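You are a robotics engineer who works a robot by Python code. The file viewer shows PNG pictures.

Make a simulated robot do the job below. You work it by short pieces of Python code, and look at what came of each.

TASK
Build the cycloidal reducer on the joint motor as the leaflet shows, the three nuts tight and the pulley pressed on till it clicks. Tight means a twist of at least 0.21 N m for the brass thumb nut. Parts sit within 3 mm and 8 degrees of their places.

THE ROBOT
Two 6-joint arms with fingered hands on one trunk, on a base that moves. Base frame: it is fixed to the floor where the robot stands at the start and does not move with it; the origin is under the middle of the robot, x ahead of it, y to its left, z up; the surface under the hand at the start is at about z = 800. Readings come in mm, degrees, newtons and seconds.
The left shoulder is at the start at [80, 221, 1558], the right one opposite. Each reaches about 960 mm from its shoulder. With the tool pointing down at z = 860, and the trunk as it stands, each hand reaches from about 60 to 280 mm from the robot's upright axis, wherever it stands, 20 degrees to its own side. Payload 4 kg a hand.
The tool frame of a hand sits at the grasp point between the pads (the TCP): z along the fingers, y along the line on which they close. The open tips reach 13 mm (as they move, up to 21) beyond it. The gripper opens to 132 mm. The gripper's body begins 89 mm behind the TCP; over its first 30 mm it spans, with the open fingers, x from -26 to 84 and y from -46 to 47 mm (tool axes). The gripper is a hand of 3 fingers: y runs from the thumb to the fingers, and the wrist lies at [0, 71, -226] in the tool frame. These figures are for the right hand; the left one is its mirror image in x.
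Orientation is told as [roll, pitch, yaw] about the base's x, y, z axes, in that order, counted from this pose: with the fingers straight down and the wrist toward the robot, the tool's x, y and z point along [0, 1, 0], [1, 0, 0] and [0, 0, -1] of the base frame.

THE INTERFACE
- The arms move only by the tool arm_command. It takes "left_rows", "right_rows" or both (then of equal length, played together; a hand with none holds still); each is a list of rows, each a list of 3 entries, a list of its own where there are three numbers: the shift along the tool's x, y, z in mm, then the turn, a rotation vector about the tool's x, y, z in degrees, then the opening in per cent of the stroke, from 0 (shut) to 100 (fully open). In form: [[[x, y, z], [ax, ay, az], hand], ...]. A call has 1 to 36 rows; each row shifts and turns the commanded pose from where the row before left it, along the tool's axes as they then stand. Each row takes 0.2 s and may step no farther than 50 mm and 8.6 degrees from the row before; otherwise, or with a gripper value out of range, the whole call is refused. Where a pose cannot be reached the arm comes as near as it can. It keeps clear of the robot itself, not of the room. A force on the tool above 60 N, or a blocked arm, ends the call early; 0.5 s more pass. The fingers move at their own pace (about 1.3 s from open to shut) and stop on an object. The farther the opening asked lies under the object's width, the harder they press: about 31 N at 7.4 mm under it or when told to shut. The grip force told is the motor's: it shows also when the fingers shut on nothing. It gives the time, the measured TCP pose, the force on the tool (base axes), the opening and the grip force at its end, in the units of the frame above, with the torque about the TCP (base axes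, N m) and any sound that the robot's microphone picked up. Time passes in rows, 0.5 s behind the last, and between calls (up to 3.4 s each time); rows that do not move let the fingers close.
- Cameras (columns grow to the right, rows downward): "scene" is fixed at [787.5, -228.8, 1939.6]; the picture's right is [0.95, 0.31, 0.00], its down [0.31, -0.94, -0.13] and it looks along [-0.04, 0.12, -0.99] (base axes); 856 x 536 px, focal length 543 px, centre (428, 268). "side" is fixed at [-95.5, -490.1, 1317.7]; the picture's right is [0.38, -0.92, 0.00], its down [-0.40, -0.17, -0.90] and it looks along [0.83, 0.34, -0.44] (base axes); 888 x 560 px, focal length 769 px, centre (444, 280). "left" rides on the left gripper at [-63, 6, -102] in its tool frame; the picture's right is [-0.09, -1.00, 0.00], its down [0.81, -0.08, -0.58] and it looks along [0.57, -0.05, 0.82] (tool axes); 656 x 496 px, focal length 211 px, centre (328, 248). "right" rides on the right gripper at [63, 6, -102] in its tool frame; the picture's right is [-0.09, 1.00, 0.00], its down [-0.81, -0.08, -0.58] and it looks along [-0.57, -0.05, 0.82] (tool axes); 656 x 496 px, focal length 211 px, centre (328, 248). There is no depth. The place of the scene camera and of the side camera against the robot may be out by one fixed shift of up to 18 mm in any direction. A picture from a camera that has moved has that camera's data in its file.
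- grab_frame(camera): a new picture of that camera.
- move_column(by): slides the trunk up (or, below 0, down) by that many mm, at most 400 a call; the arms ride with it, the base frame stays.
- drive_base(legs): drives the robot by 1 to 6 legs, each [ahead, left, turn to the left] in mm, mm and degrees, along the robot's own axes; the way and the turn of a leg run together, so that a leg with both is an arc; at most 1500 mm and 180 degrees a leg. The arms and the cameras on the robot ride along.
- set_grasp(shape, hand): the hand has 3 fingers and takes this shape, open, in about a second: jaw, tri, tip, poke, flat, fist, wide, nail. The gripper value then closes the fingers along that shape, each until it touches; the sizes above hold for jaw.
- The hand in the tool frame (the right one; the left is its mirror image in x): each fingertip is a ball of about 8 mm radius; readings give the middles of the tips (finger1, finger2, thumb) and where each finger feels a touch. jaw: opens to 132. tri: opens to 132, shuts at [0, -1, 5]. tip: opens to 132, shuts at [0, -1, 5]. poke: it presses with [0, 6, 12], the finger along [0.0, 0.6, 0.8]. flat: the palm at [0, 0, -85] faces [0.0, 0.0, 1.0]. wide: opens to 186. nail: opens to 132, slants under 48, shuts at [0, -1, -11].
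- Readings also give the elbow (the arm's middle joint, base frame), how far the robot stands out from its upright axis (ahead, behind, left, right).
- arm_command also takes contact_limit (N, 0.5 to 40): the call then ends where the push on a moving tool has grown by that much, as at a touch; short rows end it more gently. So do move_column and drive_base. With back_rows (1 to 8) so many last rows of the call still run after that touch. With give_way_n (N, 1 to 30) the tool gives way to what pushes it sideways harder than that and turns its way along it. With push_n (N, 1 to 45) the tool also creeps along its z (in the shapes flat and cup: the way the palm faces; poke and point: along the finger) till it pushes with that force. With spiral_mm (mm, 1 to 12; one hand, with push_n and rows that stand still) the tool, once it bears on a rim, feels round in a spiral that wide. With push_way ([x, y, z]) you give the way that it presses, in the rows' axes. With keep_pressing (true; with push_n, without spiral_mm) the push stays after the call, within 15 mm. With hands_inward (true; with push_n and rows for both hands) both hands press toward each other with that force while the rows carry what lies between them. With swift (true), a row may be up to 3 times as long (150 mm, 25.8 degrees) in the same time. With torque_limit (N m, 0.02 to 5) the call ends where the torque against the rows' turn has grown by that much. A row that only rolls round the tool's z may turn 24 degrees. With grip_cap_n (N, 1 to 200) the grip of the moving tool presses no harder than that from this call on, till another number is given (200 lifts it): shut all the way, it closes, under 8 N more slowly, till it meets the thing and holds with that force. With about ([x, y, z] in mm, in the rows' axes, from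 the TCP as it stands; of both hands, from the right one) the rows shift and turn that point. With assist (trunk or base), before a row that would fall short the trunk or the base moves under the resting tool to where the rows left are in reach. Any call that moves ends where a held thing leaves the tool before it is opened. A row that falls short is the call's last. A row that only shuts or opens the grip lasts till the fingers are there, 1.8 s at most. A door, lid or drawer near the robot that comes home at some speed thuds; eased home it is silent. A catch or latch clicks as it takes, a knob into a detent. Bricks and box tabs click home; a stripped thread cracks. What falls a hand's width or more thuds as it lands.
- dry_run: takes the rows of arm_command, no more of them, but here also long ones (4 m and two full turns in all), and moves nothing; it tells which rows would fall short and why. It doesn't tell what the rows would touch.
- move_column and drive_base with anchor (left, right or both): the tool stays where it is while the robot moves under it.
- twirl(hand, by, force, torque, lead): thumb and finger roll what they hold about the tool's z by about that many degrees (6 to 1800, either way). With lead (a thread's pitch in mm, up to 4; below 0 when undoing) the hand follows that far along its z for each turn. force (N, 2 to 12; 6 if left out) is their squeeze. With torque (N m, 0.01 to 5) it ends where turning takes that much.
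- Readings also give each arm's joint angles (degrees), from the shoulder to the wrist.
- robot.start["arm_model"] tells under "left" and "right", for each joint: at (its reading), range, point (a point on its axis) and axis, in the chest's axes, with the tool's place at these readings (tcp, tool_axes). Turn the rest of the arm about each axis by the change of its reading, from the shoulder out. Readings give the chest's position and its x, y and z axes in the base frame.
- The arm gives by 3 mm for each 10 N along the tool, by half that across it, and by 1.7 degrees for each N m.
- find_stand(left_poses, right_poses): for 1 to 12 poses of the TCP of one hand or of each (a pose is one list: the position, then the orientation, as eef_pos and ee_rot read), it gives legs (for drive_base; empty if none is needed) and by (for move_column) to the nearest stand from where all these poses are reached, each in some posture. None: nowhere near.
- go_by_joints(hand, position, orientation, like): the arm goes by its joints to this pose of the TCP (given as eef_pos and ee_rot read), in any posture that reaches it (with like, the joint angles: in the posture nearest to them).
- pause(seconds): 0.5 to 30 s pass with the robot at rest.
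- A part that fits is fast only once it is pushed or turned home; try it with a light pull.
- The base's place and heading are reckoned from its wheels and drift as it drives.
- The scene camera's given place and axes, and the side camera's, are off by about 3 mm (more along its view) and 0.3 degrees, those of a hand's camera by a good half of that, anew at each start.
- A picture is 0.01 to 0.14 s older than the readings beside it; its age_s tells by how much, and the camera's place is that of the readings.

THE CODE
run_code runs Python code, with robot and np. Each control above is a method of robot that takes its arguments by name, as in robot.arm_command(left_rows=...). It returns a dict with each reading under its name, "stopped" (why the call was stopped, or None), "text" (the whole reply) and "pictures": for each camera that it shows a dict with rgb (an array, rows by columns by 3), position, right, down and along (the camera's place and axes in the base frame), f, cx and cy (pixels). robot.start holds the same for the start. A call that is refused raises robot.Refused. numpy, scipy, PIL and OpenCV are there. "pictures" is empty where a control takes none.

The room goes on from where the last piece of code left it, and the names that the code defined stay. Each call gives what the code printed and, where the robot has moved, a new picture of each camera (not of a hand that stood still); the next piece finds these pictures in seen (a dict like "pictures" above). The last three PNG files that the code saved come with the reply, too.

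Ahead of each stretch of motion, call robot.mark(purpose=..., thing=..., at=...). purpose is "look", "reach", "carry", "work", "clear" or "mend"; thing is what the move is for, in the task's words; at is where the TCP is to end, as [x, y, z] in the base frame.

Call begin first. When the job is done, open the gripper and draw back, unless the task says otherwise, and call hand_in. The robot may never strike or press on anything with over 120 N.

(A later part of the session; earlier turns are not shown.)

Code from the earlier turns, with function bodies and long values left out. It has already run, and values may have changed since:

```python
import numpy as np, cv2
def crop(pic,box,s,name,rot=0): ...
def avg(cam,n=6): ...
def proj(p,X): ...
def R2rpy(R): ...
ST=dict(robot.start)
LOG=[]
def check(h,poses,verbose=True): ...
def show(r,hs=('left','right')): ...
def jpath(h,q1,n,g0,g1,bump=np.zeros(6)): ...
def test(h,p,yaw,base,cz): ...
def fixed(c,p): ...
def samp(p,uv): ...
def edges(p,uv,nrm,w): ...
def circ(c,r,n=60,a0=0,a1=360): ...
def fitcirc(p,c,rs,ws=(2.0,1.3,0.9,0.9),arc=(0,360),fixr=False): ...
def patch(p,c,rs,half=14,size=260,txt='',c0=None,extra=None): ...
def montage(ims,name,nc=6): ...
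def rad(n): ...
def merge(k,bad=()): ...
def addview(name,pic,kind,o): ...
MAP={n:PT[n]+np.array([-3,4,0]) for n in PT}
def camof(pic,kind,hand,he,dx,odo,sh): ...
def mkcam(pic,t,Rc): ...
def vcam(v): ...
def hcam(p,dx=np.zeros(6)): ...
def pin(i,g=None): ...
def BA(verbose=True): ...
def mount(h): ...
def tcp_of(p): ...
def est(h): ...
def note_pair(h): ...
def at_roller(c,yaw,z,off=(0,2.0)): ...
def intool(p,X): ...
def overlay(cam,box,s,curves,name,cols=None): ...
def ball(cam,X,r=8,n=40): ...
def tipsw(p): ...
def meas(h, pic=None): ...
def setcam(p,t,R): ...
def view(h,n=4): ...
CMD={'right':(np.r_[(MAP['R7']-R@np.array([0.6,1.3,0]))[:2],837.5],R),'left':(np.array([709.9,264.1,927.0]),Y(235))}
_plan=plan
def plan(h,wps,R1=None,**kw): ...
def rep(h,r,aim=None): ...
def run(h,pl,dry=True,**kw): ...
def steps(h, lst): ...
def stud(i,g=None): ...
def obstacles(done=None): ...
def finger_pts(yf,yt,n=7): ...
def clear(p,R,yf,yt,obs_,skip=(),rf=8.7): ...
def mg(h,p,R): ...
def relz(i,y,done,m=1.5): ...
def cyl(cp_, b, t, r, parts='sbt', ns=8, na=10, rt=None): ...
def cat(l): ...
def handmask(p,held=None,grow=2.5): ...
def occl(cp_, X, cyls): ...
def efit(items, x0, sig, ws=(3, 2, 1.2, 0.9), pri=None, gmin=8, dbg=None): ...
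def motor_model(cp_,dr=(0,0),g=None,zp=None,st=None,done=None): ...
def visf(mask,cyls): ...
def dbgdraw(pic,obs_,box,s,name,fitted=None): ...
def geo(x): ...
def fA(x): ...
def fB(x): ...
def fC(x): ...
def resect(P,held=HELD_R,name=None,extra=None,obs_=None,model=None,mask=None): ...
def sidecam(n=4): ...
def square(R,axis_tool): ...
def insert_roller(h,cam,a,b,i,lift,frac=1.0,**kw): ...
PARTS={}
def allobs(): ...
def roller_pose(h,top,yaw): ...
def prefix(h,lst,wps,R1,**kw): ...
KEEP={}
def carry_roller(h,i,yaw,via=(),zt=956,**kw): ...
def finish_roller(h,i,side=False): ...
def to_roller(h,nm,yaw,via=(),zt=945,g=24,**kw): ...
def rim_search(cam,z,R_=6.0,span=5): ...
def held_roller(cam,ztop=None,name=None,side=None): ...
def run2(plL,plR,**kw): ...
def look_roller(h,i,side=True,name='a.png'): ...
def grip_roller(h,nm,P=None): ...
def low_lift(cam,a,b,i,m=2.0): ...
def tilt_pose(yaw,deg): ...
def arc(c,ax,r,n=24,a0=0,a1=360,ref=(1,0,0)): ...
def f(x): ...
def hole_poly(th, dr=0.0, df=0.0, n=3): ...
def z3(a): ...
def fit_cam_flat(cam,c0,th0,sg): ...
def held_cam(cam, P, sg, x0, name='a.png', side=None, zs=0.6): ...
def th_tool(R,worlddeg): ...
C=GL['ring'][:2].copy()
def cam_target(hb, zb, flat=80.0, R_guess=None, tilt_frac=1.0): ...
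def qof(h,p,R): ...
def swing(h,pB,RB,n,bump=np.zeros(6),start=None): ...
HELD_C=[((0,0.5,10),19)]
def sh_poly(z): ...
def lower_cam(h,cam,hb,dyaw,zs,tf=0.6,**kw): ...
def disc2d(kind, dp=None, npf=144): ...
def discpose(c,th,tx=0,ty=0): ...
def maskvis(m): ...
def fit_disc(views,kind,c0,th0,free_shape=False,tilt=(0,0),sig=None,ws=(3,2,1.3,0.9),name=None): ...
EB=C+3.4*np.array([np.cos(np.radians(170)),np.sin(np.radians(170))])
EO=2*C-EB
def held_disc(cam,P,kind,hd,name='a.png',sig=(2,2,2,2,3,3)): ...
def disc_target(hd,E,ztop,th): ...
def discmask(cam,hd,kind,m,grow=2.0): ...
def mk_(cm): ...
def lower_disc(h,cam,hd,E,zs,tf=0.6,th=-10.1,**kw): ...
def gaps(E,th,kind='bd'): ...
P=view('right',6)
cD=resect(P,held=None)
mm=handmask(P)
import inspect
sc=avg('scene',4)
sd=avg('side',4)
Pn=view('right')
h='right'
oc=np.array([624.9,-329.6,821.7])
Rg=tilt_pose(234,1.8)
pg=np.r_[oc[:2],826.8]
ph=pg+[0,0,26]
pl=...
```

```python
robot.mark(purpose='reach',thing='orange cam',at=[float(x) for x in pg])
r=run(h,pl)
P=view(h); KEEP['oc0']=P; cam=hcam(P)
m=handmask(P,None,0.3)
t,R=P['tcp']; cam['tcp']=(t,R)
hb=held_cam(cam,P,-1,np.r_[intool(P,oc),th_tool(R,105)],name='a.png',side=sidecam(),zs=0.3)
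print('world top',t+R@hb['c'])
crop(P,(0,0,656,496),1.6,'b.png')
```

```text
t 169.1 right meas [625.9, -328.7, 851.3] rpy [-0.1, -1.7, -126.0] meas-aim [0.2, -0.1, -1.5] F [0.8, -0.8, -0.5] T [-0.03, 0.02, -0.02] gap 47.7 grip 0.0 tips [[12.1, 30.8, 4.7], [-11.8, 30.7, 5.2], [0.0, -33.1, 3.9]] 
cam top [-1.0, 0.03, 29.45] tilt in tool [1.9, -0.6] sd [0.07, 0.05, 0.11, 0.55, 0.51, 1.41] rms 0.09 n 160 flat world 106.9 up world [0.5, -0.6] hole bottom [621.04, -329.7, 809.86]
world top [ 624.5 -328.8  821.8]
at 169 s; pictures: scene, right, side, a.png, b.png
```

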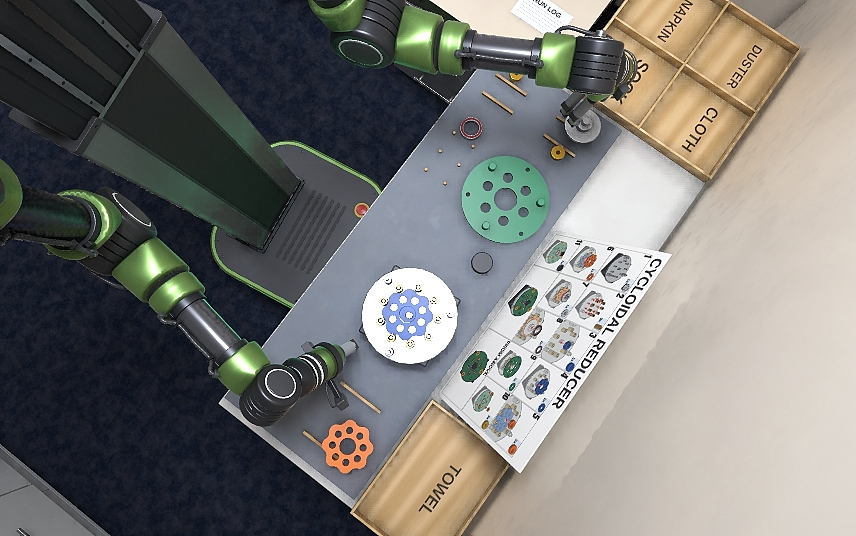

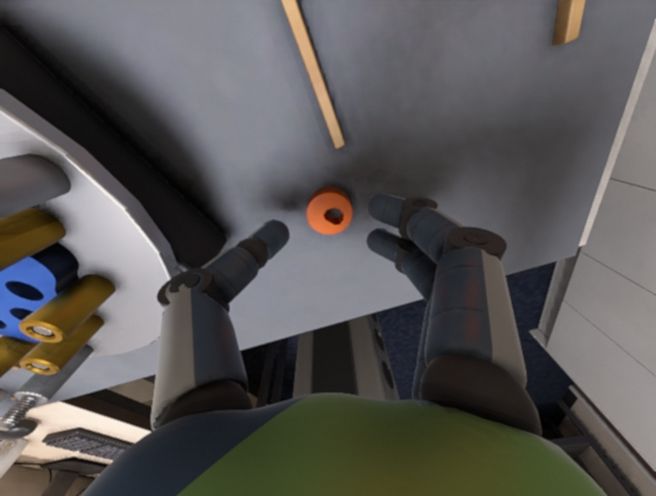

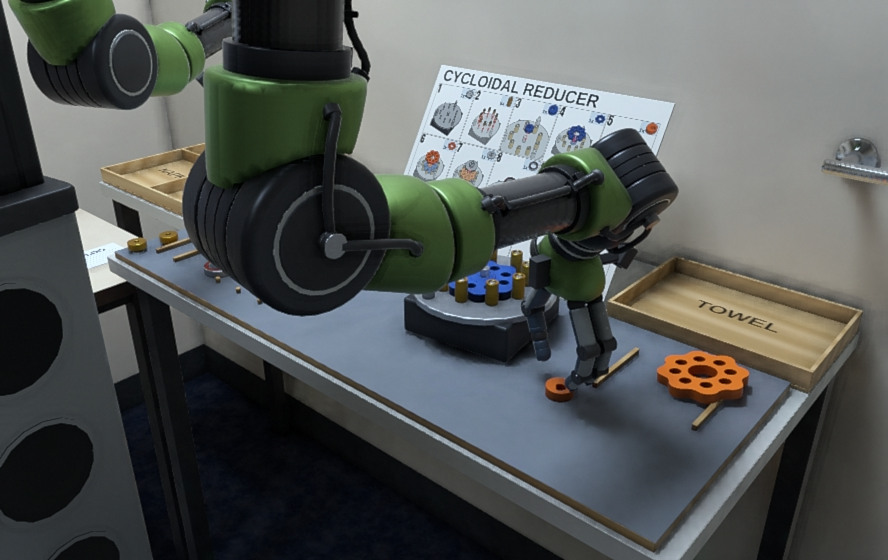

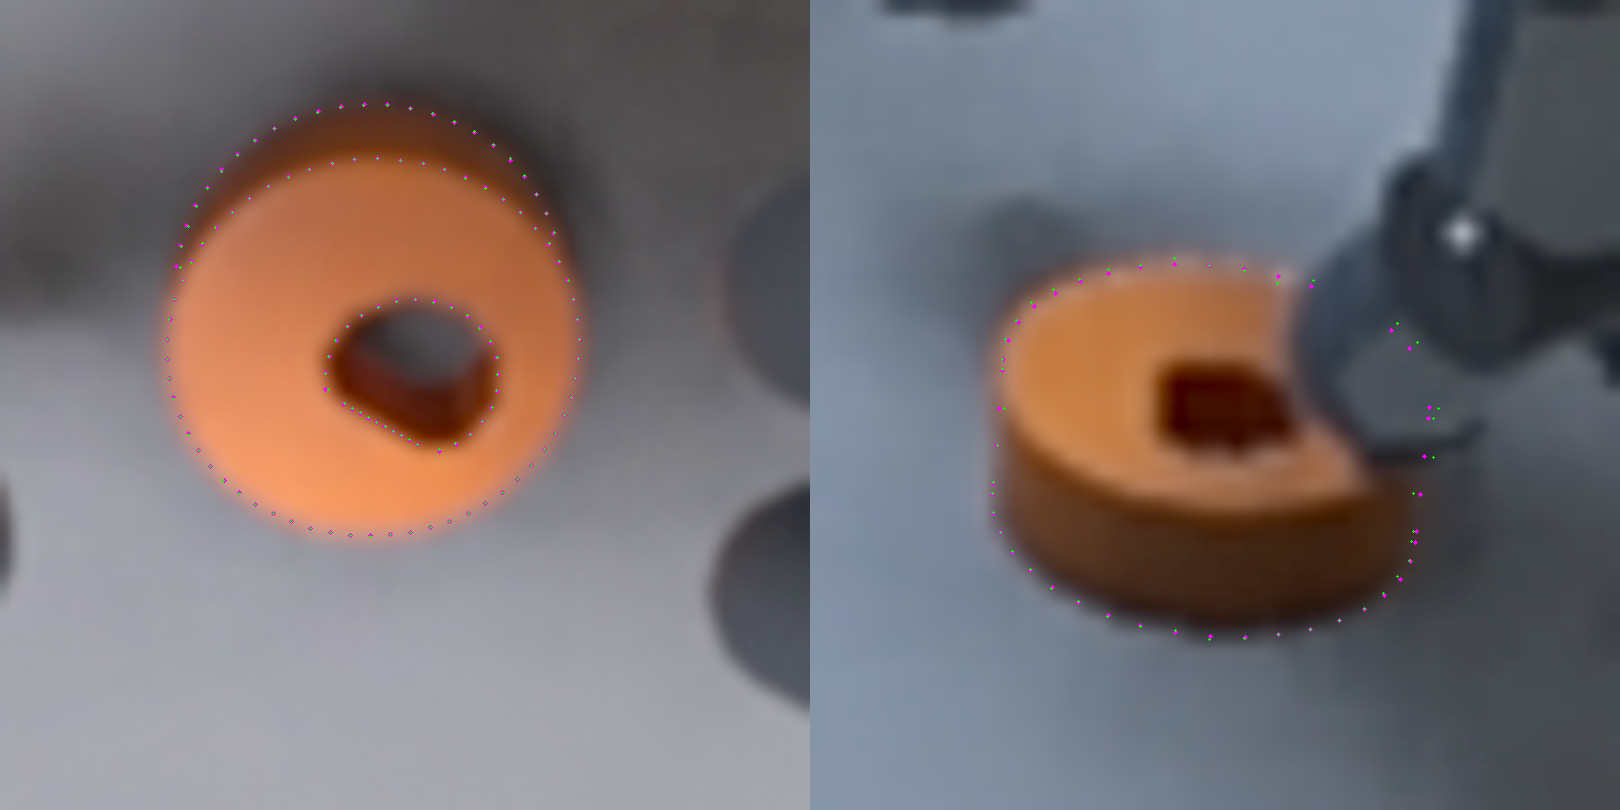

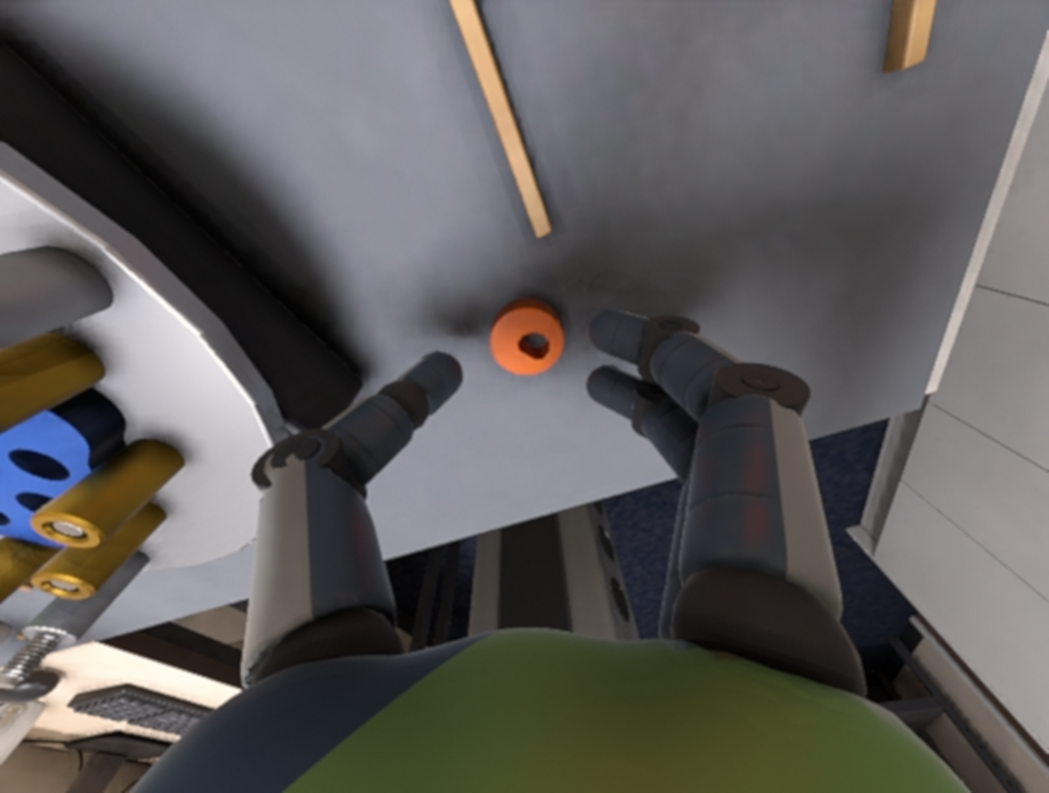

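```python
t,R=P['tcp']; d=R@(hb['c']-np.array([0,1.1,5.2])); p0=CMD[h][0]
print('shift',d)
lst=[(p0+d*[s2,s2,s],Rg,36) for s,s2 in ((0.2,0.5),(0.45,1),(0.68,1),(0.85,1),(0.95,1),(1,1))]
r=run(h,steps(h,lst),contact_limit=3)
P=view(h); cam=hcam(P); t,R=P['tcp']; cam['tcp']=(t,R)
hb=held_cam(cam,P,-1,np.r_[0,1.1,5.2,th_tool(R,106.5)],name='a.png',side=None,zs=1)
```

```text
shift [ -0.7   0.9 -24.3]
t 170.9 right meas [625.4, -327.9, 828.4] rpy [-0.2, -1.7, -126.0] meas-aim [0.4, -0.2, -0.2] F [1.2, 0.4, 0.1] T [0.02, 0.0, 0.02] gap 47.8 grip 0.1 tips [[12.1, 30.8, 4.7], [-11.8, 30.7, 5.2], [0.0, -33.1, 3.9]] 
cam top [-0.25, 1.14, 5.23] tilt in tool [1.5, 0.5] sd [0.36, 0.06, 0.6, 0.57, 0.5, 1.34] rms 0.08 n 116 flat world 105.1 up world [-0.1, 0.4] hole bottom [621.09, -329.73, 811.18]
at 171 s; pictures: scene, right, side, a.png
```

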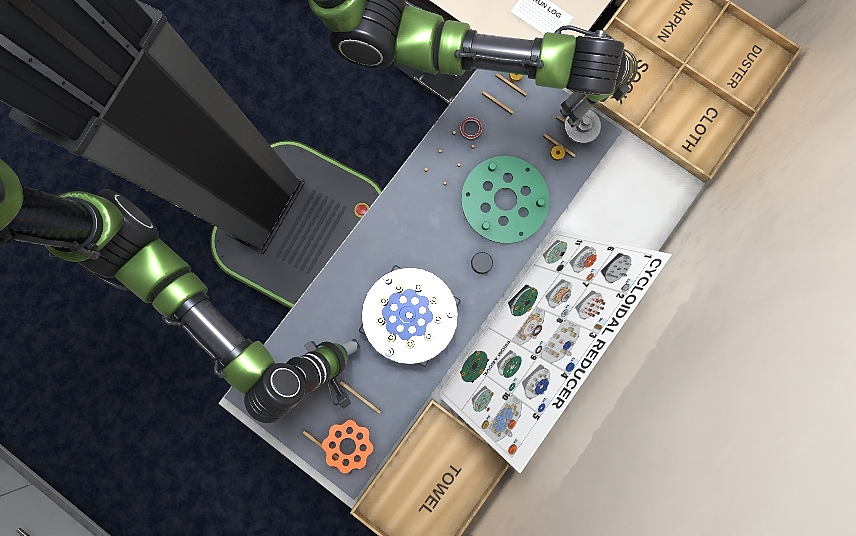

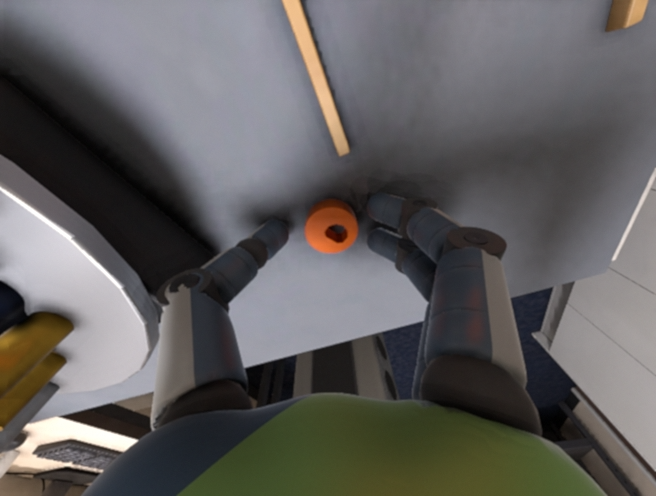

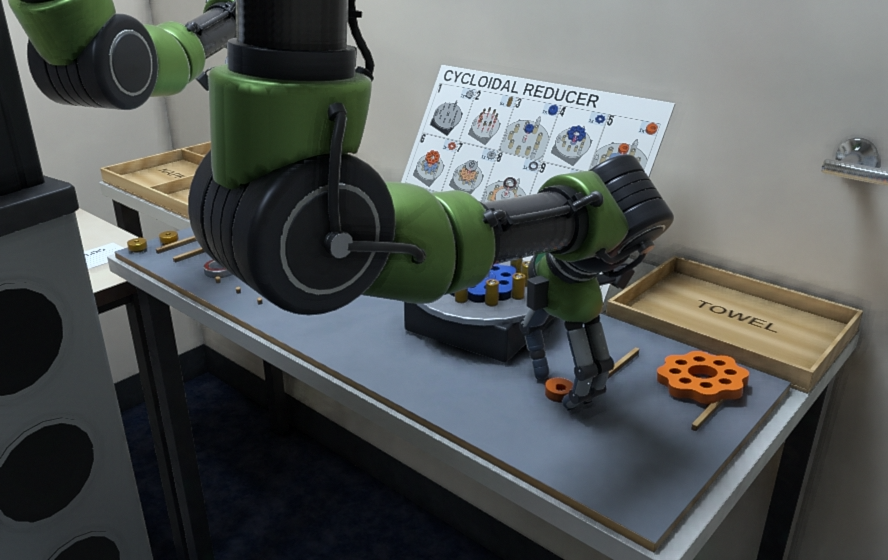

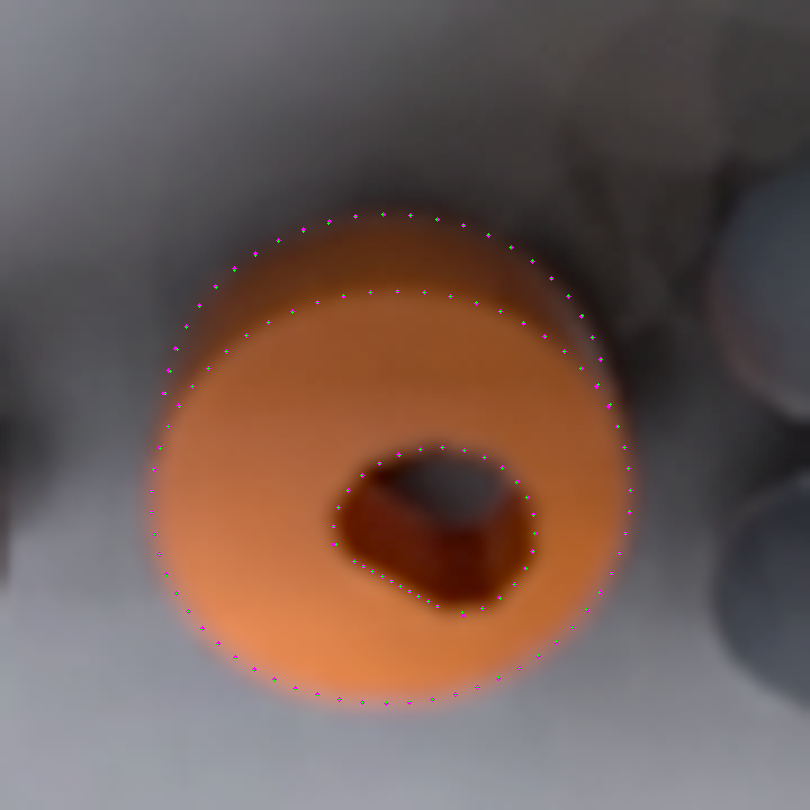

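```python
for tag,r_ in LOG:
    p=r_.get('right_eef_pos')
    if p is not None and np.linalg.norm(np.array(p[:2])-[542.6,-327.4])<8:
        print(r_['time_s'],p,r_['right_ee_rot'],r_['right_ft_force'],r_['right_finger_gap'],r_['right_gripper_force'],r_.get('stopped'))
print(ST['right_eef_pos'],tcp_of(P)[0],CMD[h][0])
hb=held_cam(cam,P,-1,np.r_[0,1.1,6,th_tool(R,106.5)],name='a.png',side=sidecam(),zs=3)
sd=sidecam(); crop(sd,(510,330,630,430),8,'b.png')
```

```text
137.0 [543.2, -331.5, 826.8] [0.1, -1.1, 85.0] [-1.2, -2.8, 6.0] 49.0 0.1 None
138.3 [540.3, -328.2, 826.5] [0.1, -1.7, 85.1] [0.2, 0.9, 1.2] 31.1 5.1 None
139.9 [541.9, -328.5, 888.7] [0.1, -1.7, 85.1] [-0.5, -0.9, 0.7] 28.9 4.6 None
[625.2, -328.1, 828.5] [ 625.4 -327.9  828.4] [ 625.  -327.7  828.5]
cam top [-0.82, 1.12, 6.28] tilt in tool [1.2, -0.2] sd [0.08, 0.05, 0.12, 0.51, 0.46, 1.34] rms 0.12 n 161 flat world 104.8 up world [0.6, 0.2] hole bottom [620.46, -329.35, 810.17]
at 171 s; pictures: a.png, b.png
```

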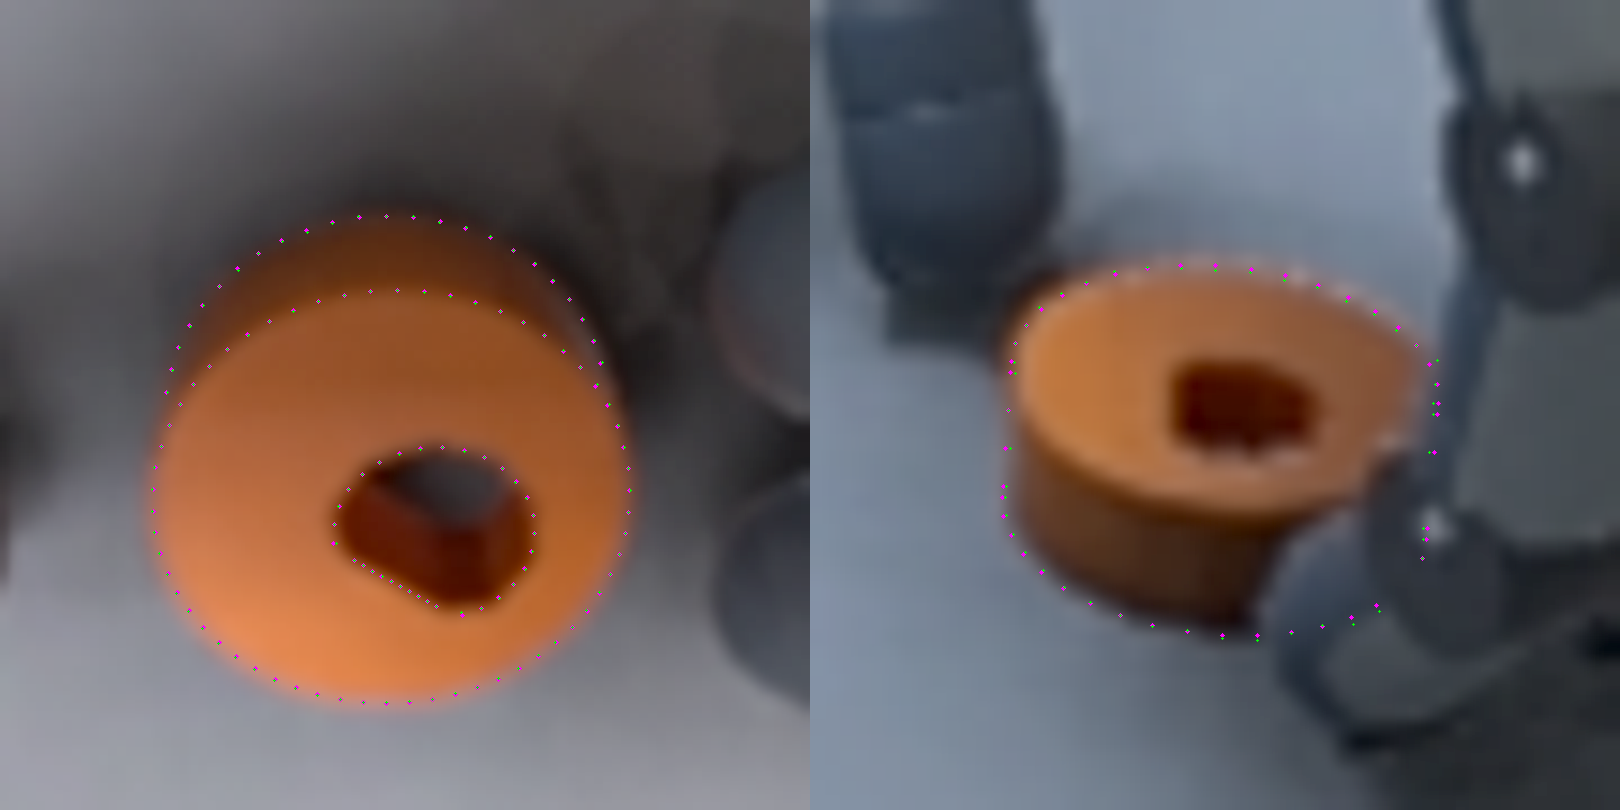

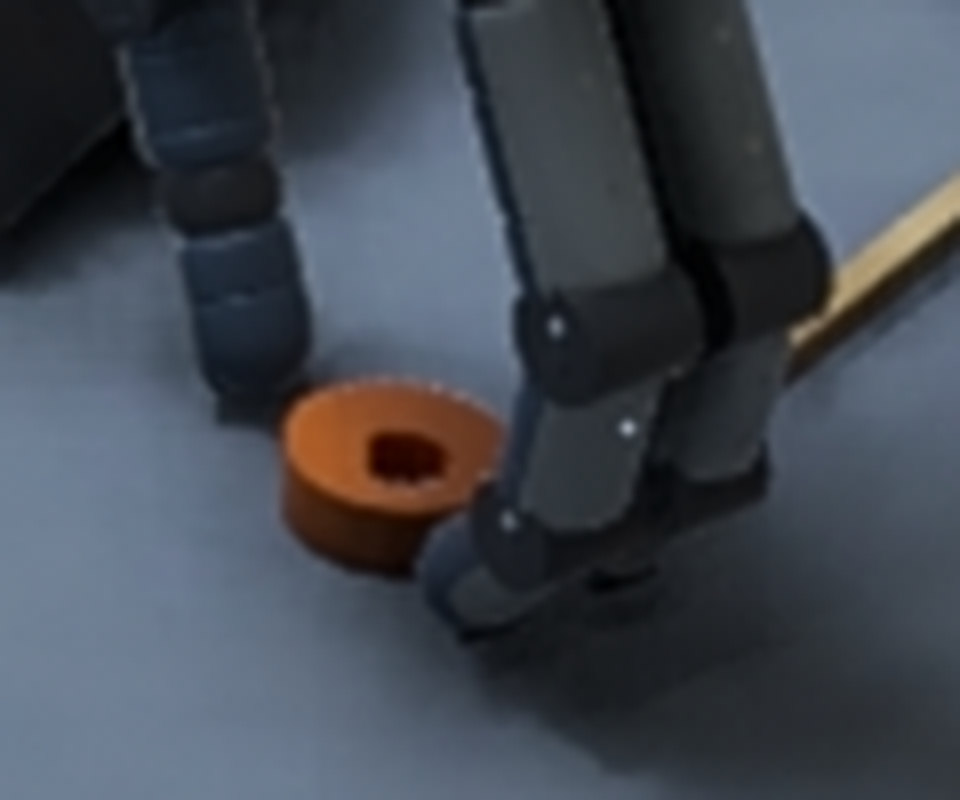

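```python
p1=CMD[h][0]+Rg@np.array([-0.5,0,0])+[0,0,-1.5]
r=run(h,steps(h,[(p1,Rg,32),(None,None,28),(None,None,0)]),grip_cap_n=7)
print(r['text'])
P=view(h); cam=hcam(P); t,R=P['tcp']; cam['tcp']=(t,R)
hb=held_cam(cam,P,-1,np.r_[0,1.1,5,th_tool(R,105)],name='a.png',side=sidecam(),zs=2)
```

```text
t 172.7 right meas [625.5, -326.8, 827.3] rpy [-0.1, -1.6, -126.1] meas-aim [0.9, 0.6, 0.3] F [-0.2, 1.2, 2.3] T [0.05, -0.01, 0.03] gap 27.3 grip 6.8 tips [[11.4, 19.8, 4.8], [-12.0, 19.8, 4.1], [-0.1, -22.6, 3.4]] {'left_mean force': [0.29, 0.15, -0.09], 'right_mean force': [-0.22, 0.19, 1.98], 'right_touch': [[7.8, 13.8, 5.0], [-8.1, 14.7, 5.0], [1.4, -18.7, 7.2]]}
time_s: 172.7
left_eef_pos: [944.5, 284.7, 944.3]
left_ee_rot: [0.2, -0.3, -128.2]
left_ft_force: [-1.0, 0.0, 0.1]
left_mean force: [0.29, 0.15, -0.09]
left_wrist_torque: [0.0, -0.01, 0.03]
left_finger_gap: 51.6
left_gripper_force: 0.0
left_shape: jaw
left_fingertips: [[-12.5, 33.9, 5.5], [11.6, 34.8, 5.4], [0.6, -35.2, 3.7]]
left_joint angles: [15.2, 16.4, 0.0, 82.9, -29.2, -71.8, -130.9]
left_elbow: [556.9, 198.2, 1154.3]
right_eef_pos: [625.8, -327.5, 827.1]
right_ee_rot: [-0.1, -1.6, -126.1]
right_ft_force: [-0.2, 1.2, 2.3]
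right_mean force: [-0.22, 0.19, 1.98]
right_wrist_torque: [0.05, -0.01, 0.03]
right_finger_gap: 27.3
right_gripper_force: 6.8
right_shape: jaw
right_fingertips: [[11.4, 19.8, 4.8], [-12.0, 19.8, 4.1], [-0.1, -22.6, 3.4]]
right_touch: [[7.8, 13.8, 5.0], [-8.1, 14.7, 5.0], [1.4, -18.7, 7.2]]
right_joint angles: [17.7, -14.1, 0.0, 97.9, 38.6, -80.0, 92.7]
right_elbow: [288.9, -226.7, 1130.1]
right joints allow a turn about the tool's z of: [60.0, -60.0]
trunk travel left (down, up): [-755.0, 85.0]
robot x, y, heading: [295.1, -17.3, -10.1]
stands out: [628.0, 290.0, 478.0, 371.0]
chest position: [300.3, -18.1, 1502.4]
chest axes: [[0.9849, -0.1731, -0.0019], [0.1731, 0.9849, -0.0005], [0.0019, 0.0002, 1.0]]
cam top [-0.13, -0.37, 5.36] tilt in tool [0.1, -0.2] sd [0.09, 0.07, 0.13, 0.67, 0.53, 1.52] rms 0.12 n 134 flat world 105.6 up world [1.2, 1.0] hole bottom [621.89, -327.7, 810.01]
at 173 s; pictures: scene, right, side, a.png
```

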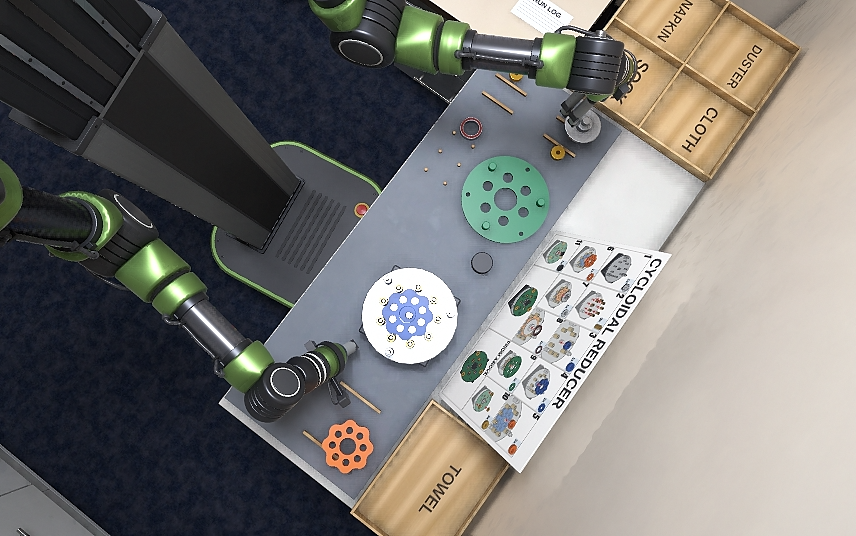

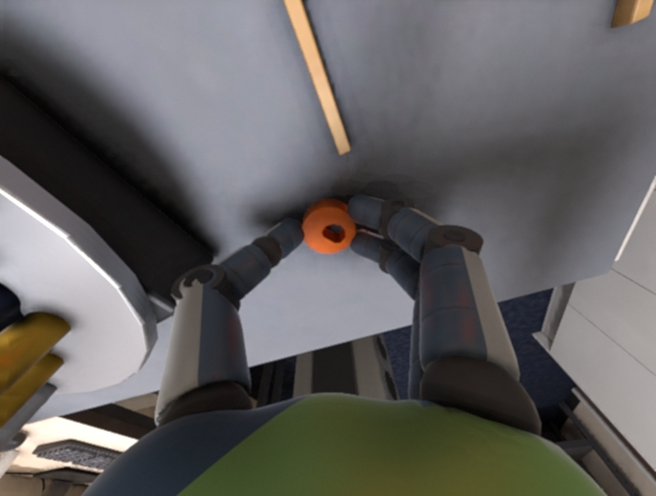

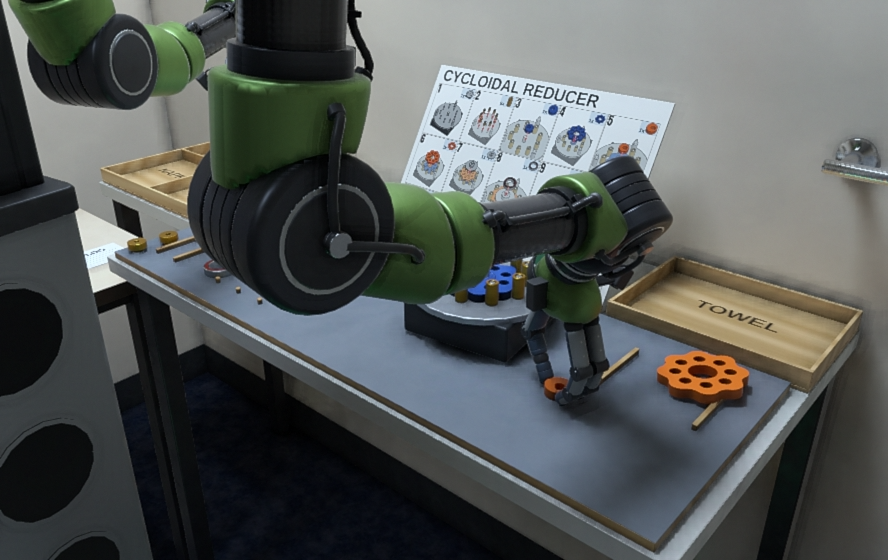

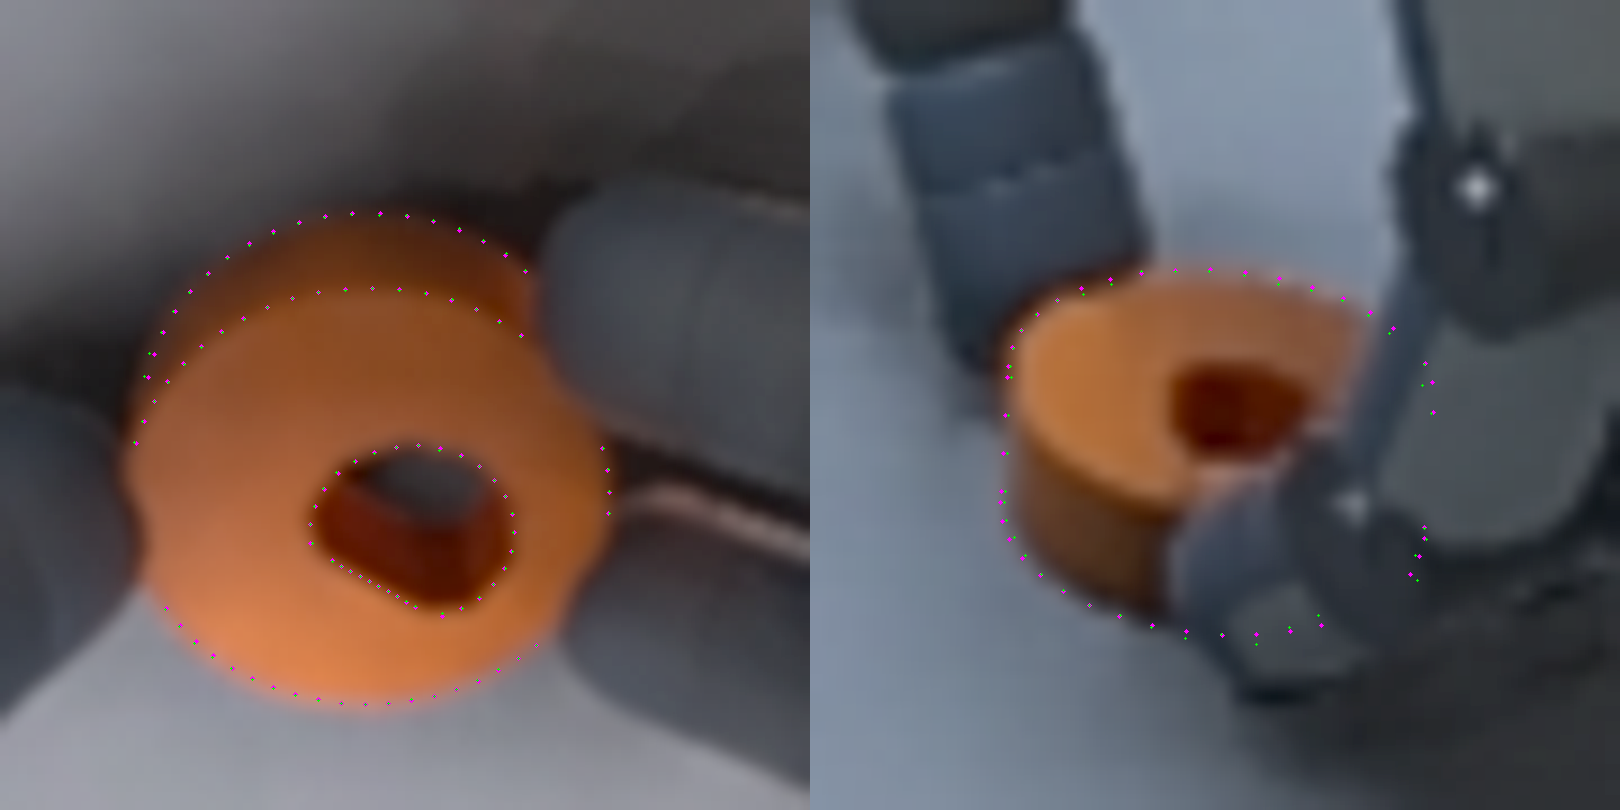

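```python
PARTS.pop('oc',None)
pt,Rt=cam_target(hb,895.5,80.0)
print(pt,R2rpy(Rt))
Rt2=tilt_pose(R2rpy(Rt)[2],1.2)
pt=np.r_[C,895.5]-Rt2@hb['hole']-np.array([0.4,0.4,0.4])
for z in (895.5,890,886,884,882,880):
    p=np.r_[C,z]-Rt2@hb['hole']
    print(z,clear(p,Rt2,19.8,-22.6,obstacles(),skip=('shaft',)),clear(p,Rt2,26,-28,obstacles(),skip=('shaft',)),mg(h,p,Rt2))
p0=CMD[h][0]
pl=plan(h,[np.r_[p0[:2],946],np.r_[pt[:2],946],pt],Rt2,fillet=[50,18],rot_win=(0.2,0.85),vmax=170,acc=260)
for p,R,g in pl[0]:
    print(np.round(p,1),round(g),'mg %.1f'%mg(h,p,R),clear(p,R,19.8,-22.6,allobs()))
```

```text
[ 747.5 -193.9  912.9] [   0.2   -0.1 -151.7]
895.5 (np.float64(15.366792506356553), 'q6') (np.float64(12.272279486037611), 'q3') 19.29397555406092
890 (np.float64(11.888231533018804), 'q6') (np.float64(9.0783145243499), 'q7') 19.593678465662606
886 (np.float64(9.668908490751047), 'q6') (np.float64(5.9680636582113), 'q7') 19.814651430034246
884 (np.float64(8.649277049327772), 'q6') (np.float64(4.592625909076554), 'q7') 19.92613311362095
882 (np.float64(7.763857331280327), 'q6') (np.float64(3.3927960222591853), 'q7') 20.038300213194816
880 (np.float64(7.083528829611412), 'q6') (np.float64(2.4255349405447397), 'q7') 20.151169671173648
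[ 624.6 -327.4  830.9] 0 mg 34.7 (np.float64(20.698808067564997), 'motor')
[ 624.6 -327.4  841.8] 0 mg 33.3 (np.float64(24.31005620829703), 'motor')
[ 624.6 -327.4  858.7] 0 mg 31.1 (np.float64(34.263680766280345), 'motor')
[ 624.6 -327.4  880.4] 0 mg 29.4 (np.float64(47.47084063720699), 'motor')
[ 625.2 -326.7  905.8] 0 mg 27.7 (np.float64(60.576723302999426), 'motor')
[ 634.3 -316.9  930. ] 0 mg 27.8 (np.float64(65.90249915477716), 'motor')
[ 652.4 -297.3  942.5] 0 mg 29.8 (np.float64(55.34273389735202), 't2')
[ 672.8 -275.1  945.9] 0 mg 30.6 (np.float64(38.913498975472905), 't2')
[ 693.  -253.2  946. ] 0 mg 32.4 (np.float64(35.103563524918485), 't2')
[ 712.2 -232.5  946. ] 0 mg 30.6 (np.float64(31.911296991573504), 't2')
[ 729.5 -213.7  946. ] 0 mg 24.5 (np.float64(34.58012778061264), 'q7')
[ 743.7 -198.3  942.4] 0 mg 19.8 (np.float64(35.185941792206265), 'q6')
[ 747.5 -194.2  927.2] 0 mg 18.6 (np.float64(25.258447517658833), 'q3')
[ 747.5 -194.2  916.3] 0 mg 19.2 (np.float64(16.674152662003348), 'shaft')
[ 747.5 -194.2  912.4] 0 mg 19.4 (np.float64(13.504605810050275), 'shaft')
at 173 s; pictures: none, as the robot has not moved
```

```python
robot.mark(purpose='carry',thing='orange cam',at=[float(x) for x in np.r_[pt[:2],897.5]])
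r=run(h,pl)
P=view(h); KEEP['oc1']=P
cam=resect(P,held=HELD_C,name='b.png')
hb=held_cam(cam,P,-1,hb['x0'],name='a.png',side=sidecam(),zs=1.5)
print('C',C)
```

```text
t 176.2 right meas [747.3, -193.8, 911.3] rpy [0.2, -1.4, -151.3] meas-aim [-0.1, 0.4, -1.1] F [0.6, 0.4, 0.5] T [-0.01, 0.0, 0.01] gap 26.8 grip 6.8 tips [[11.4, 19.8, 4.8], [-12.0, 19.8, 4.1], [-0.1, -22.6, 3.4]] {'right_touch': [[8.8, 15.2, 5.7], [-8.2, 15.1, 5.5], [1.6, -15.7, 4.2]]}
resect [-0.09, 0.32, 0.68, 0.04, -0.03, -0.2, -0.19, -0.31] sd [0.19, 0.18, 0.14] rms 0.20 n 267 tcp [747.49, -193.36, 912.01] rpy [0.2, -1.35, -151.51] tcp-cmd [0.02, 0.84, -0.39]
cam top [0.2, 0.24, 5.11] tilt in tool [1.5, 0.9] sd [0.16, 0.08, 0.23, 0.72, 0.66, 1.65] rms 0.15 n 125 flat world 80.7 up world [-0.7, 0.9] hole bottom [743.99, -193.36, 894.86]
C [ 744.4 -193. ]
at 176 s; pictures: scene, right, side, b.png, a.png
```

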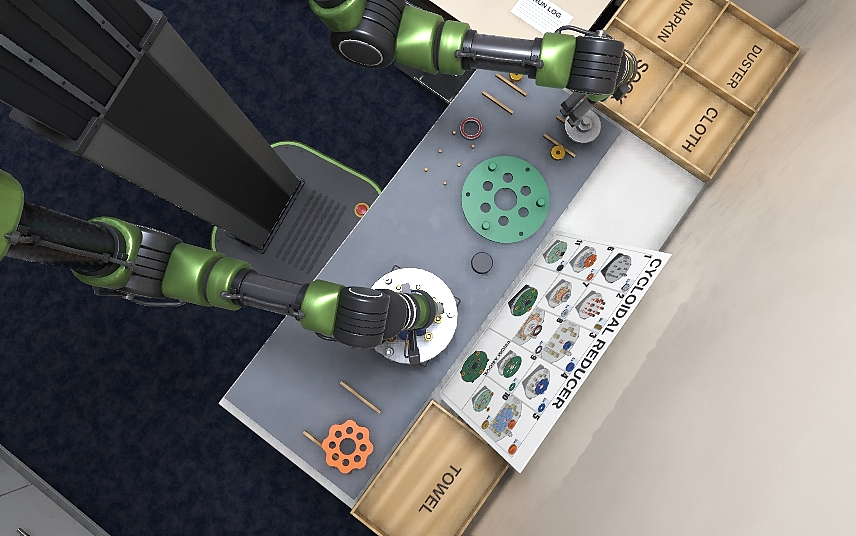

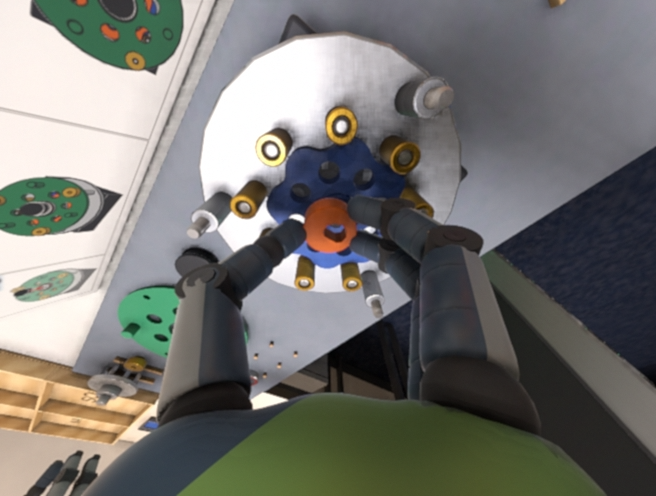

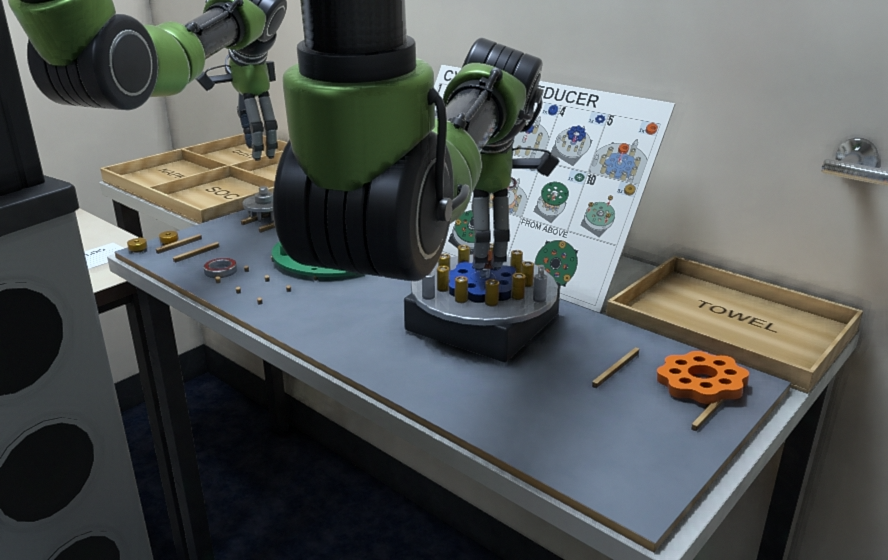

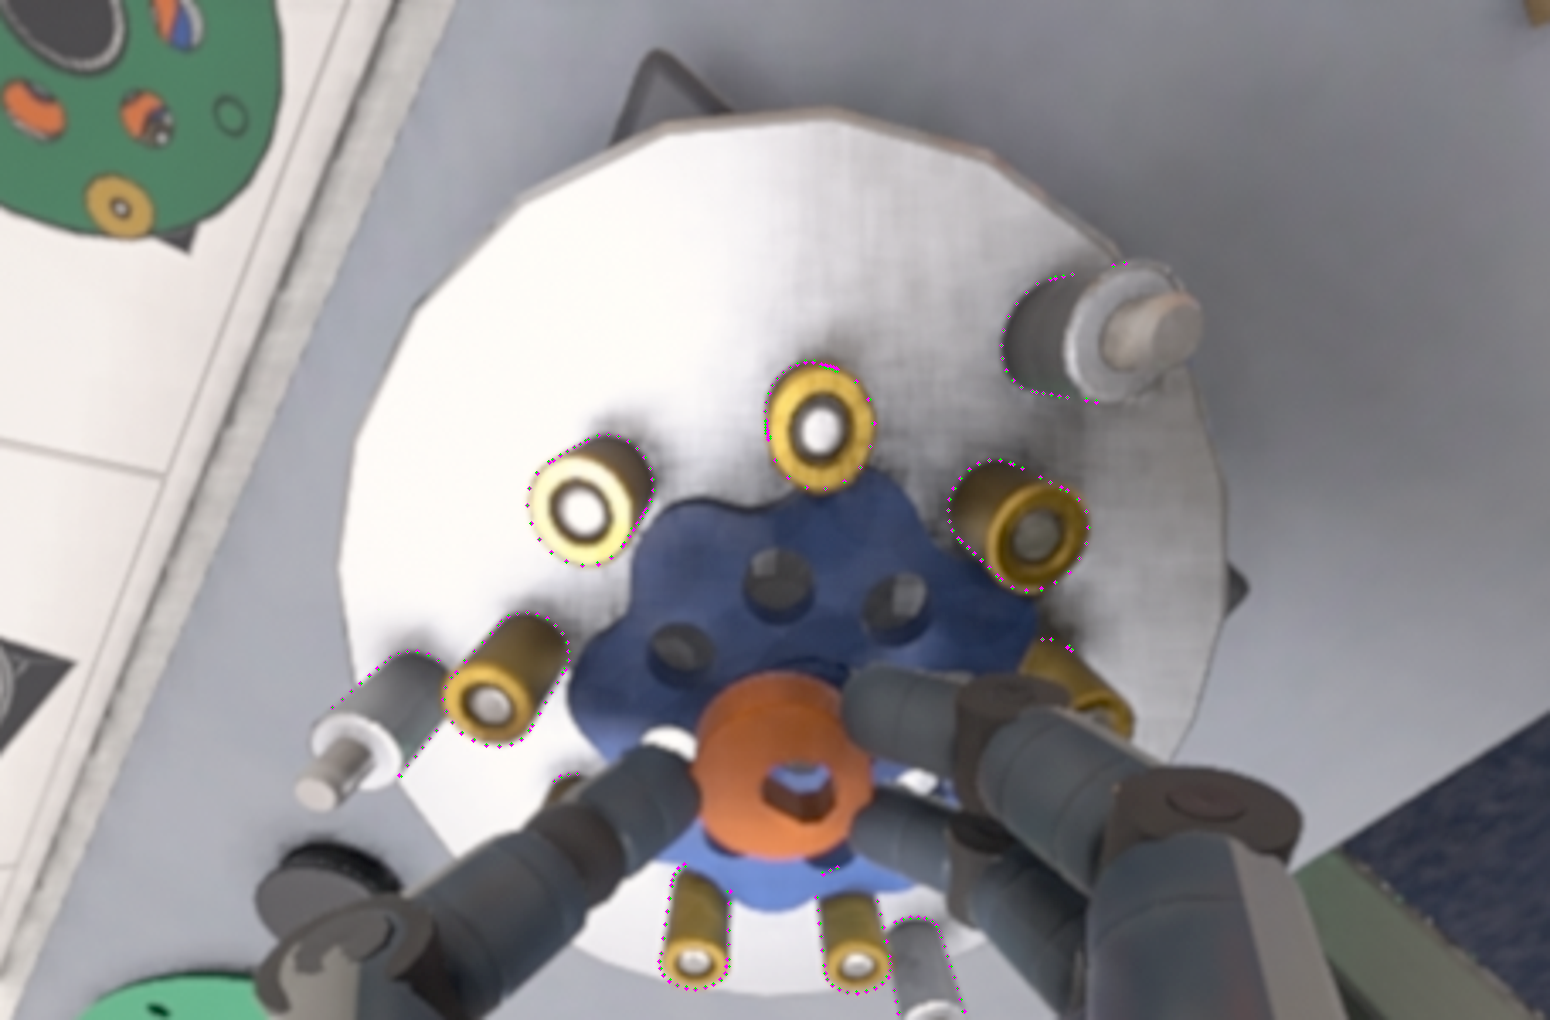

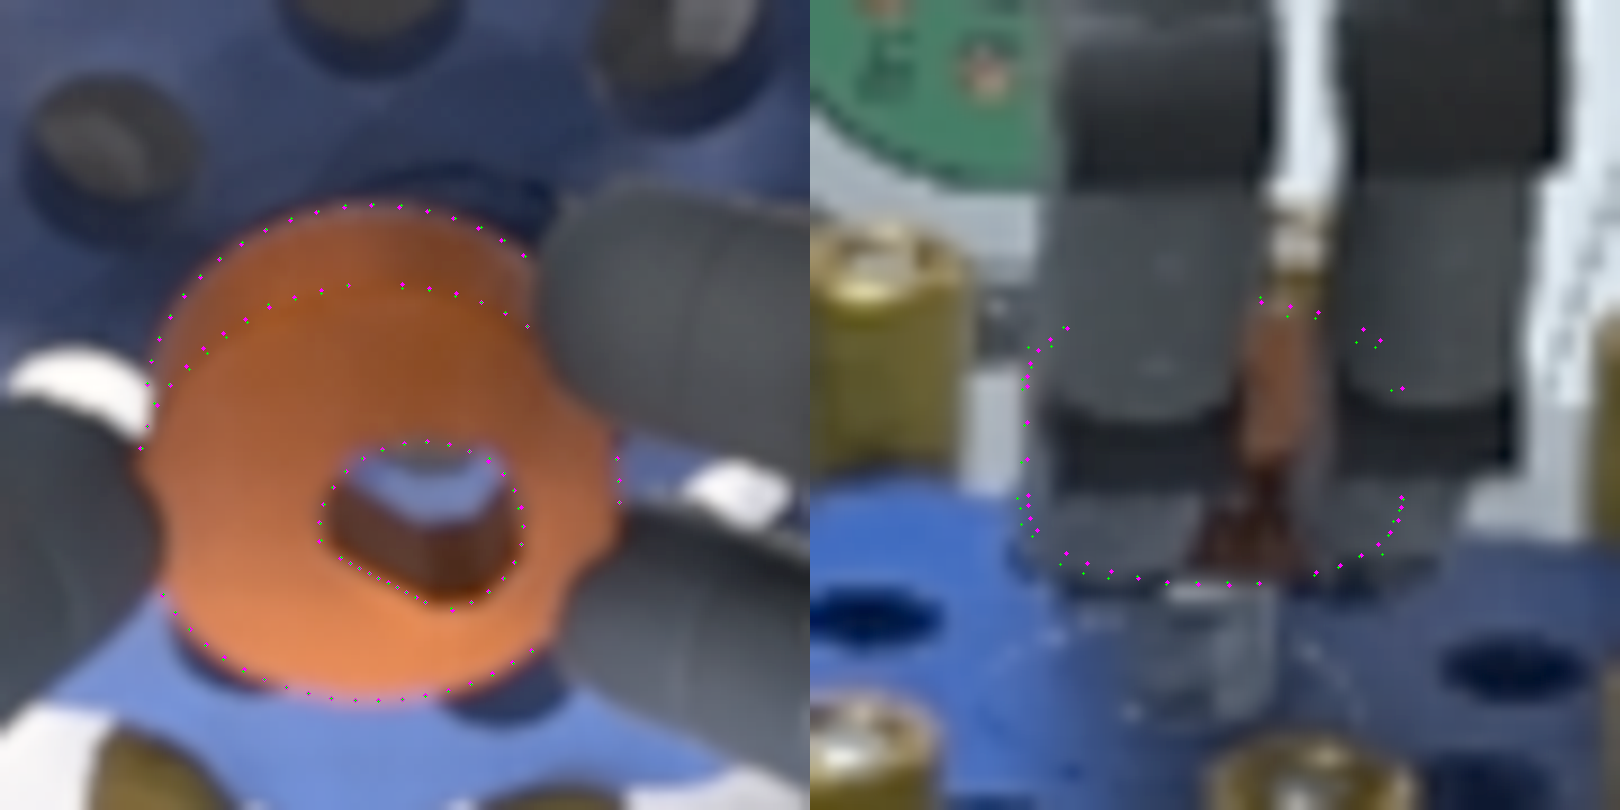

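```python
r=lower_cam(h,cam,hb,-0.5,[893.5,892.2,891,889,886.5,884,882,880.6],tf=0.5,contact_limit=2.5)
P=view(h); KEEP['oc2']=P
cam=resect(P,held=HELD_C)
hb2=held_cam(cam,P,-1,hb['x0'],name='a.png',side=None,zs=0.6)
sd=sidecam(); crop(sd,(430,210,550,320),8,'b.png')
```

```text
t 178.2 right meas [747.7, -194.7, 897.9] rpy [-0.3, -1.4, -151.8] meas-aim [-0.3, -1.5, 0.1] F [0.5, 0.2, 0.0] T [0.01, -0.01, 0.01] gap 26.5 grip 6.8 tips [[11.4, 19.8, 4.8], [-12.0, 19.8, 4.1], [-0.1, -22.6, 3.4]] {'right_touch': [[8.2, 14.8, 4.6], [-8.1, 15.2, 4.7], [1.1, -14.6, 3.8]]}
resect [-0.08, 0.74, 0.18, 0.1, -0.06, -0.15, -0.2, -0.28] sd [0.17, 0.15, 0.13] rms 0.21 n 254 tcp [747.88, -193.73, 898.11] rpy [-0.4, -1.34, -151.97] tcp-cmd [-0.11, -0.52, 0.38]
cam top [0.5, 0.1, 4.72] tilt in tool [1.2, 0.6] sd [0.28, 0.08, 0.47, 0.73, 0.56, 2.38] rms 0.16 n 91 flat world 88.4 up world [0.1, 0.2] hole bottom [744.43, -194.18, 881.39]
at 178 s; pictures: scene, right, side, a.png, b.png
```

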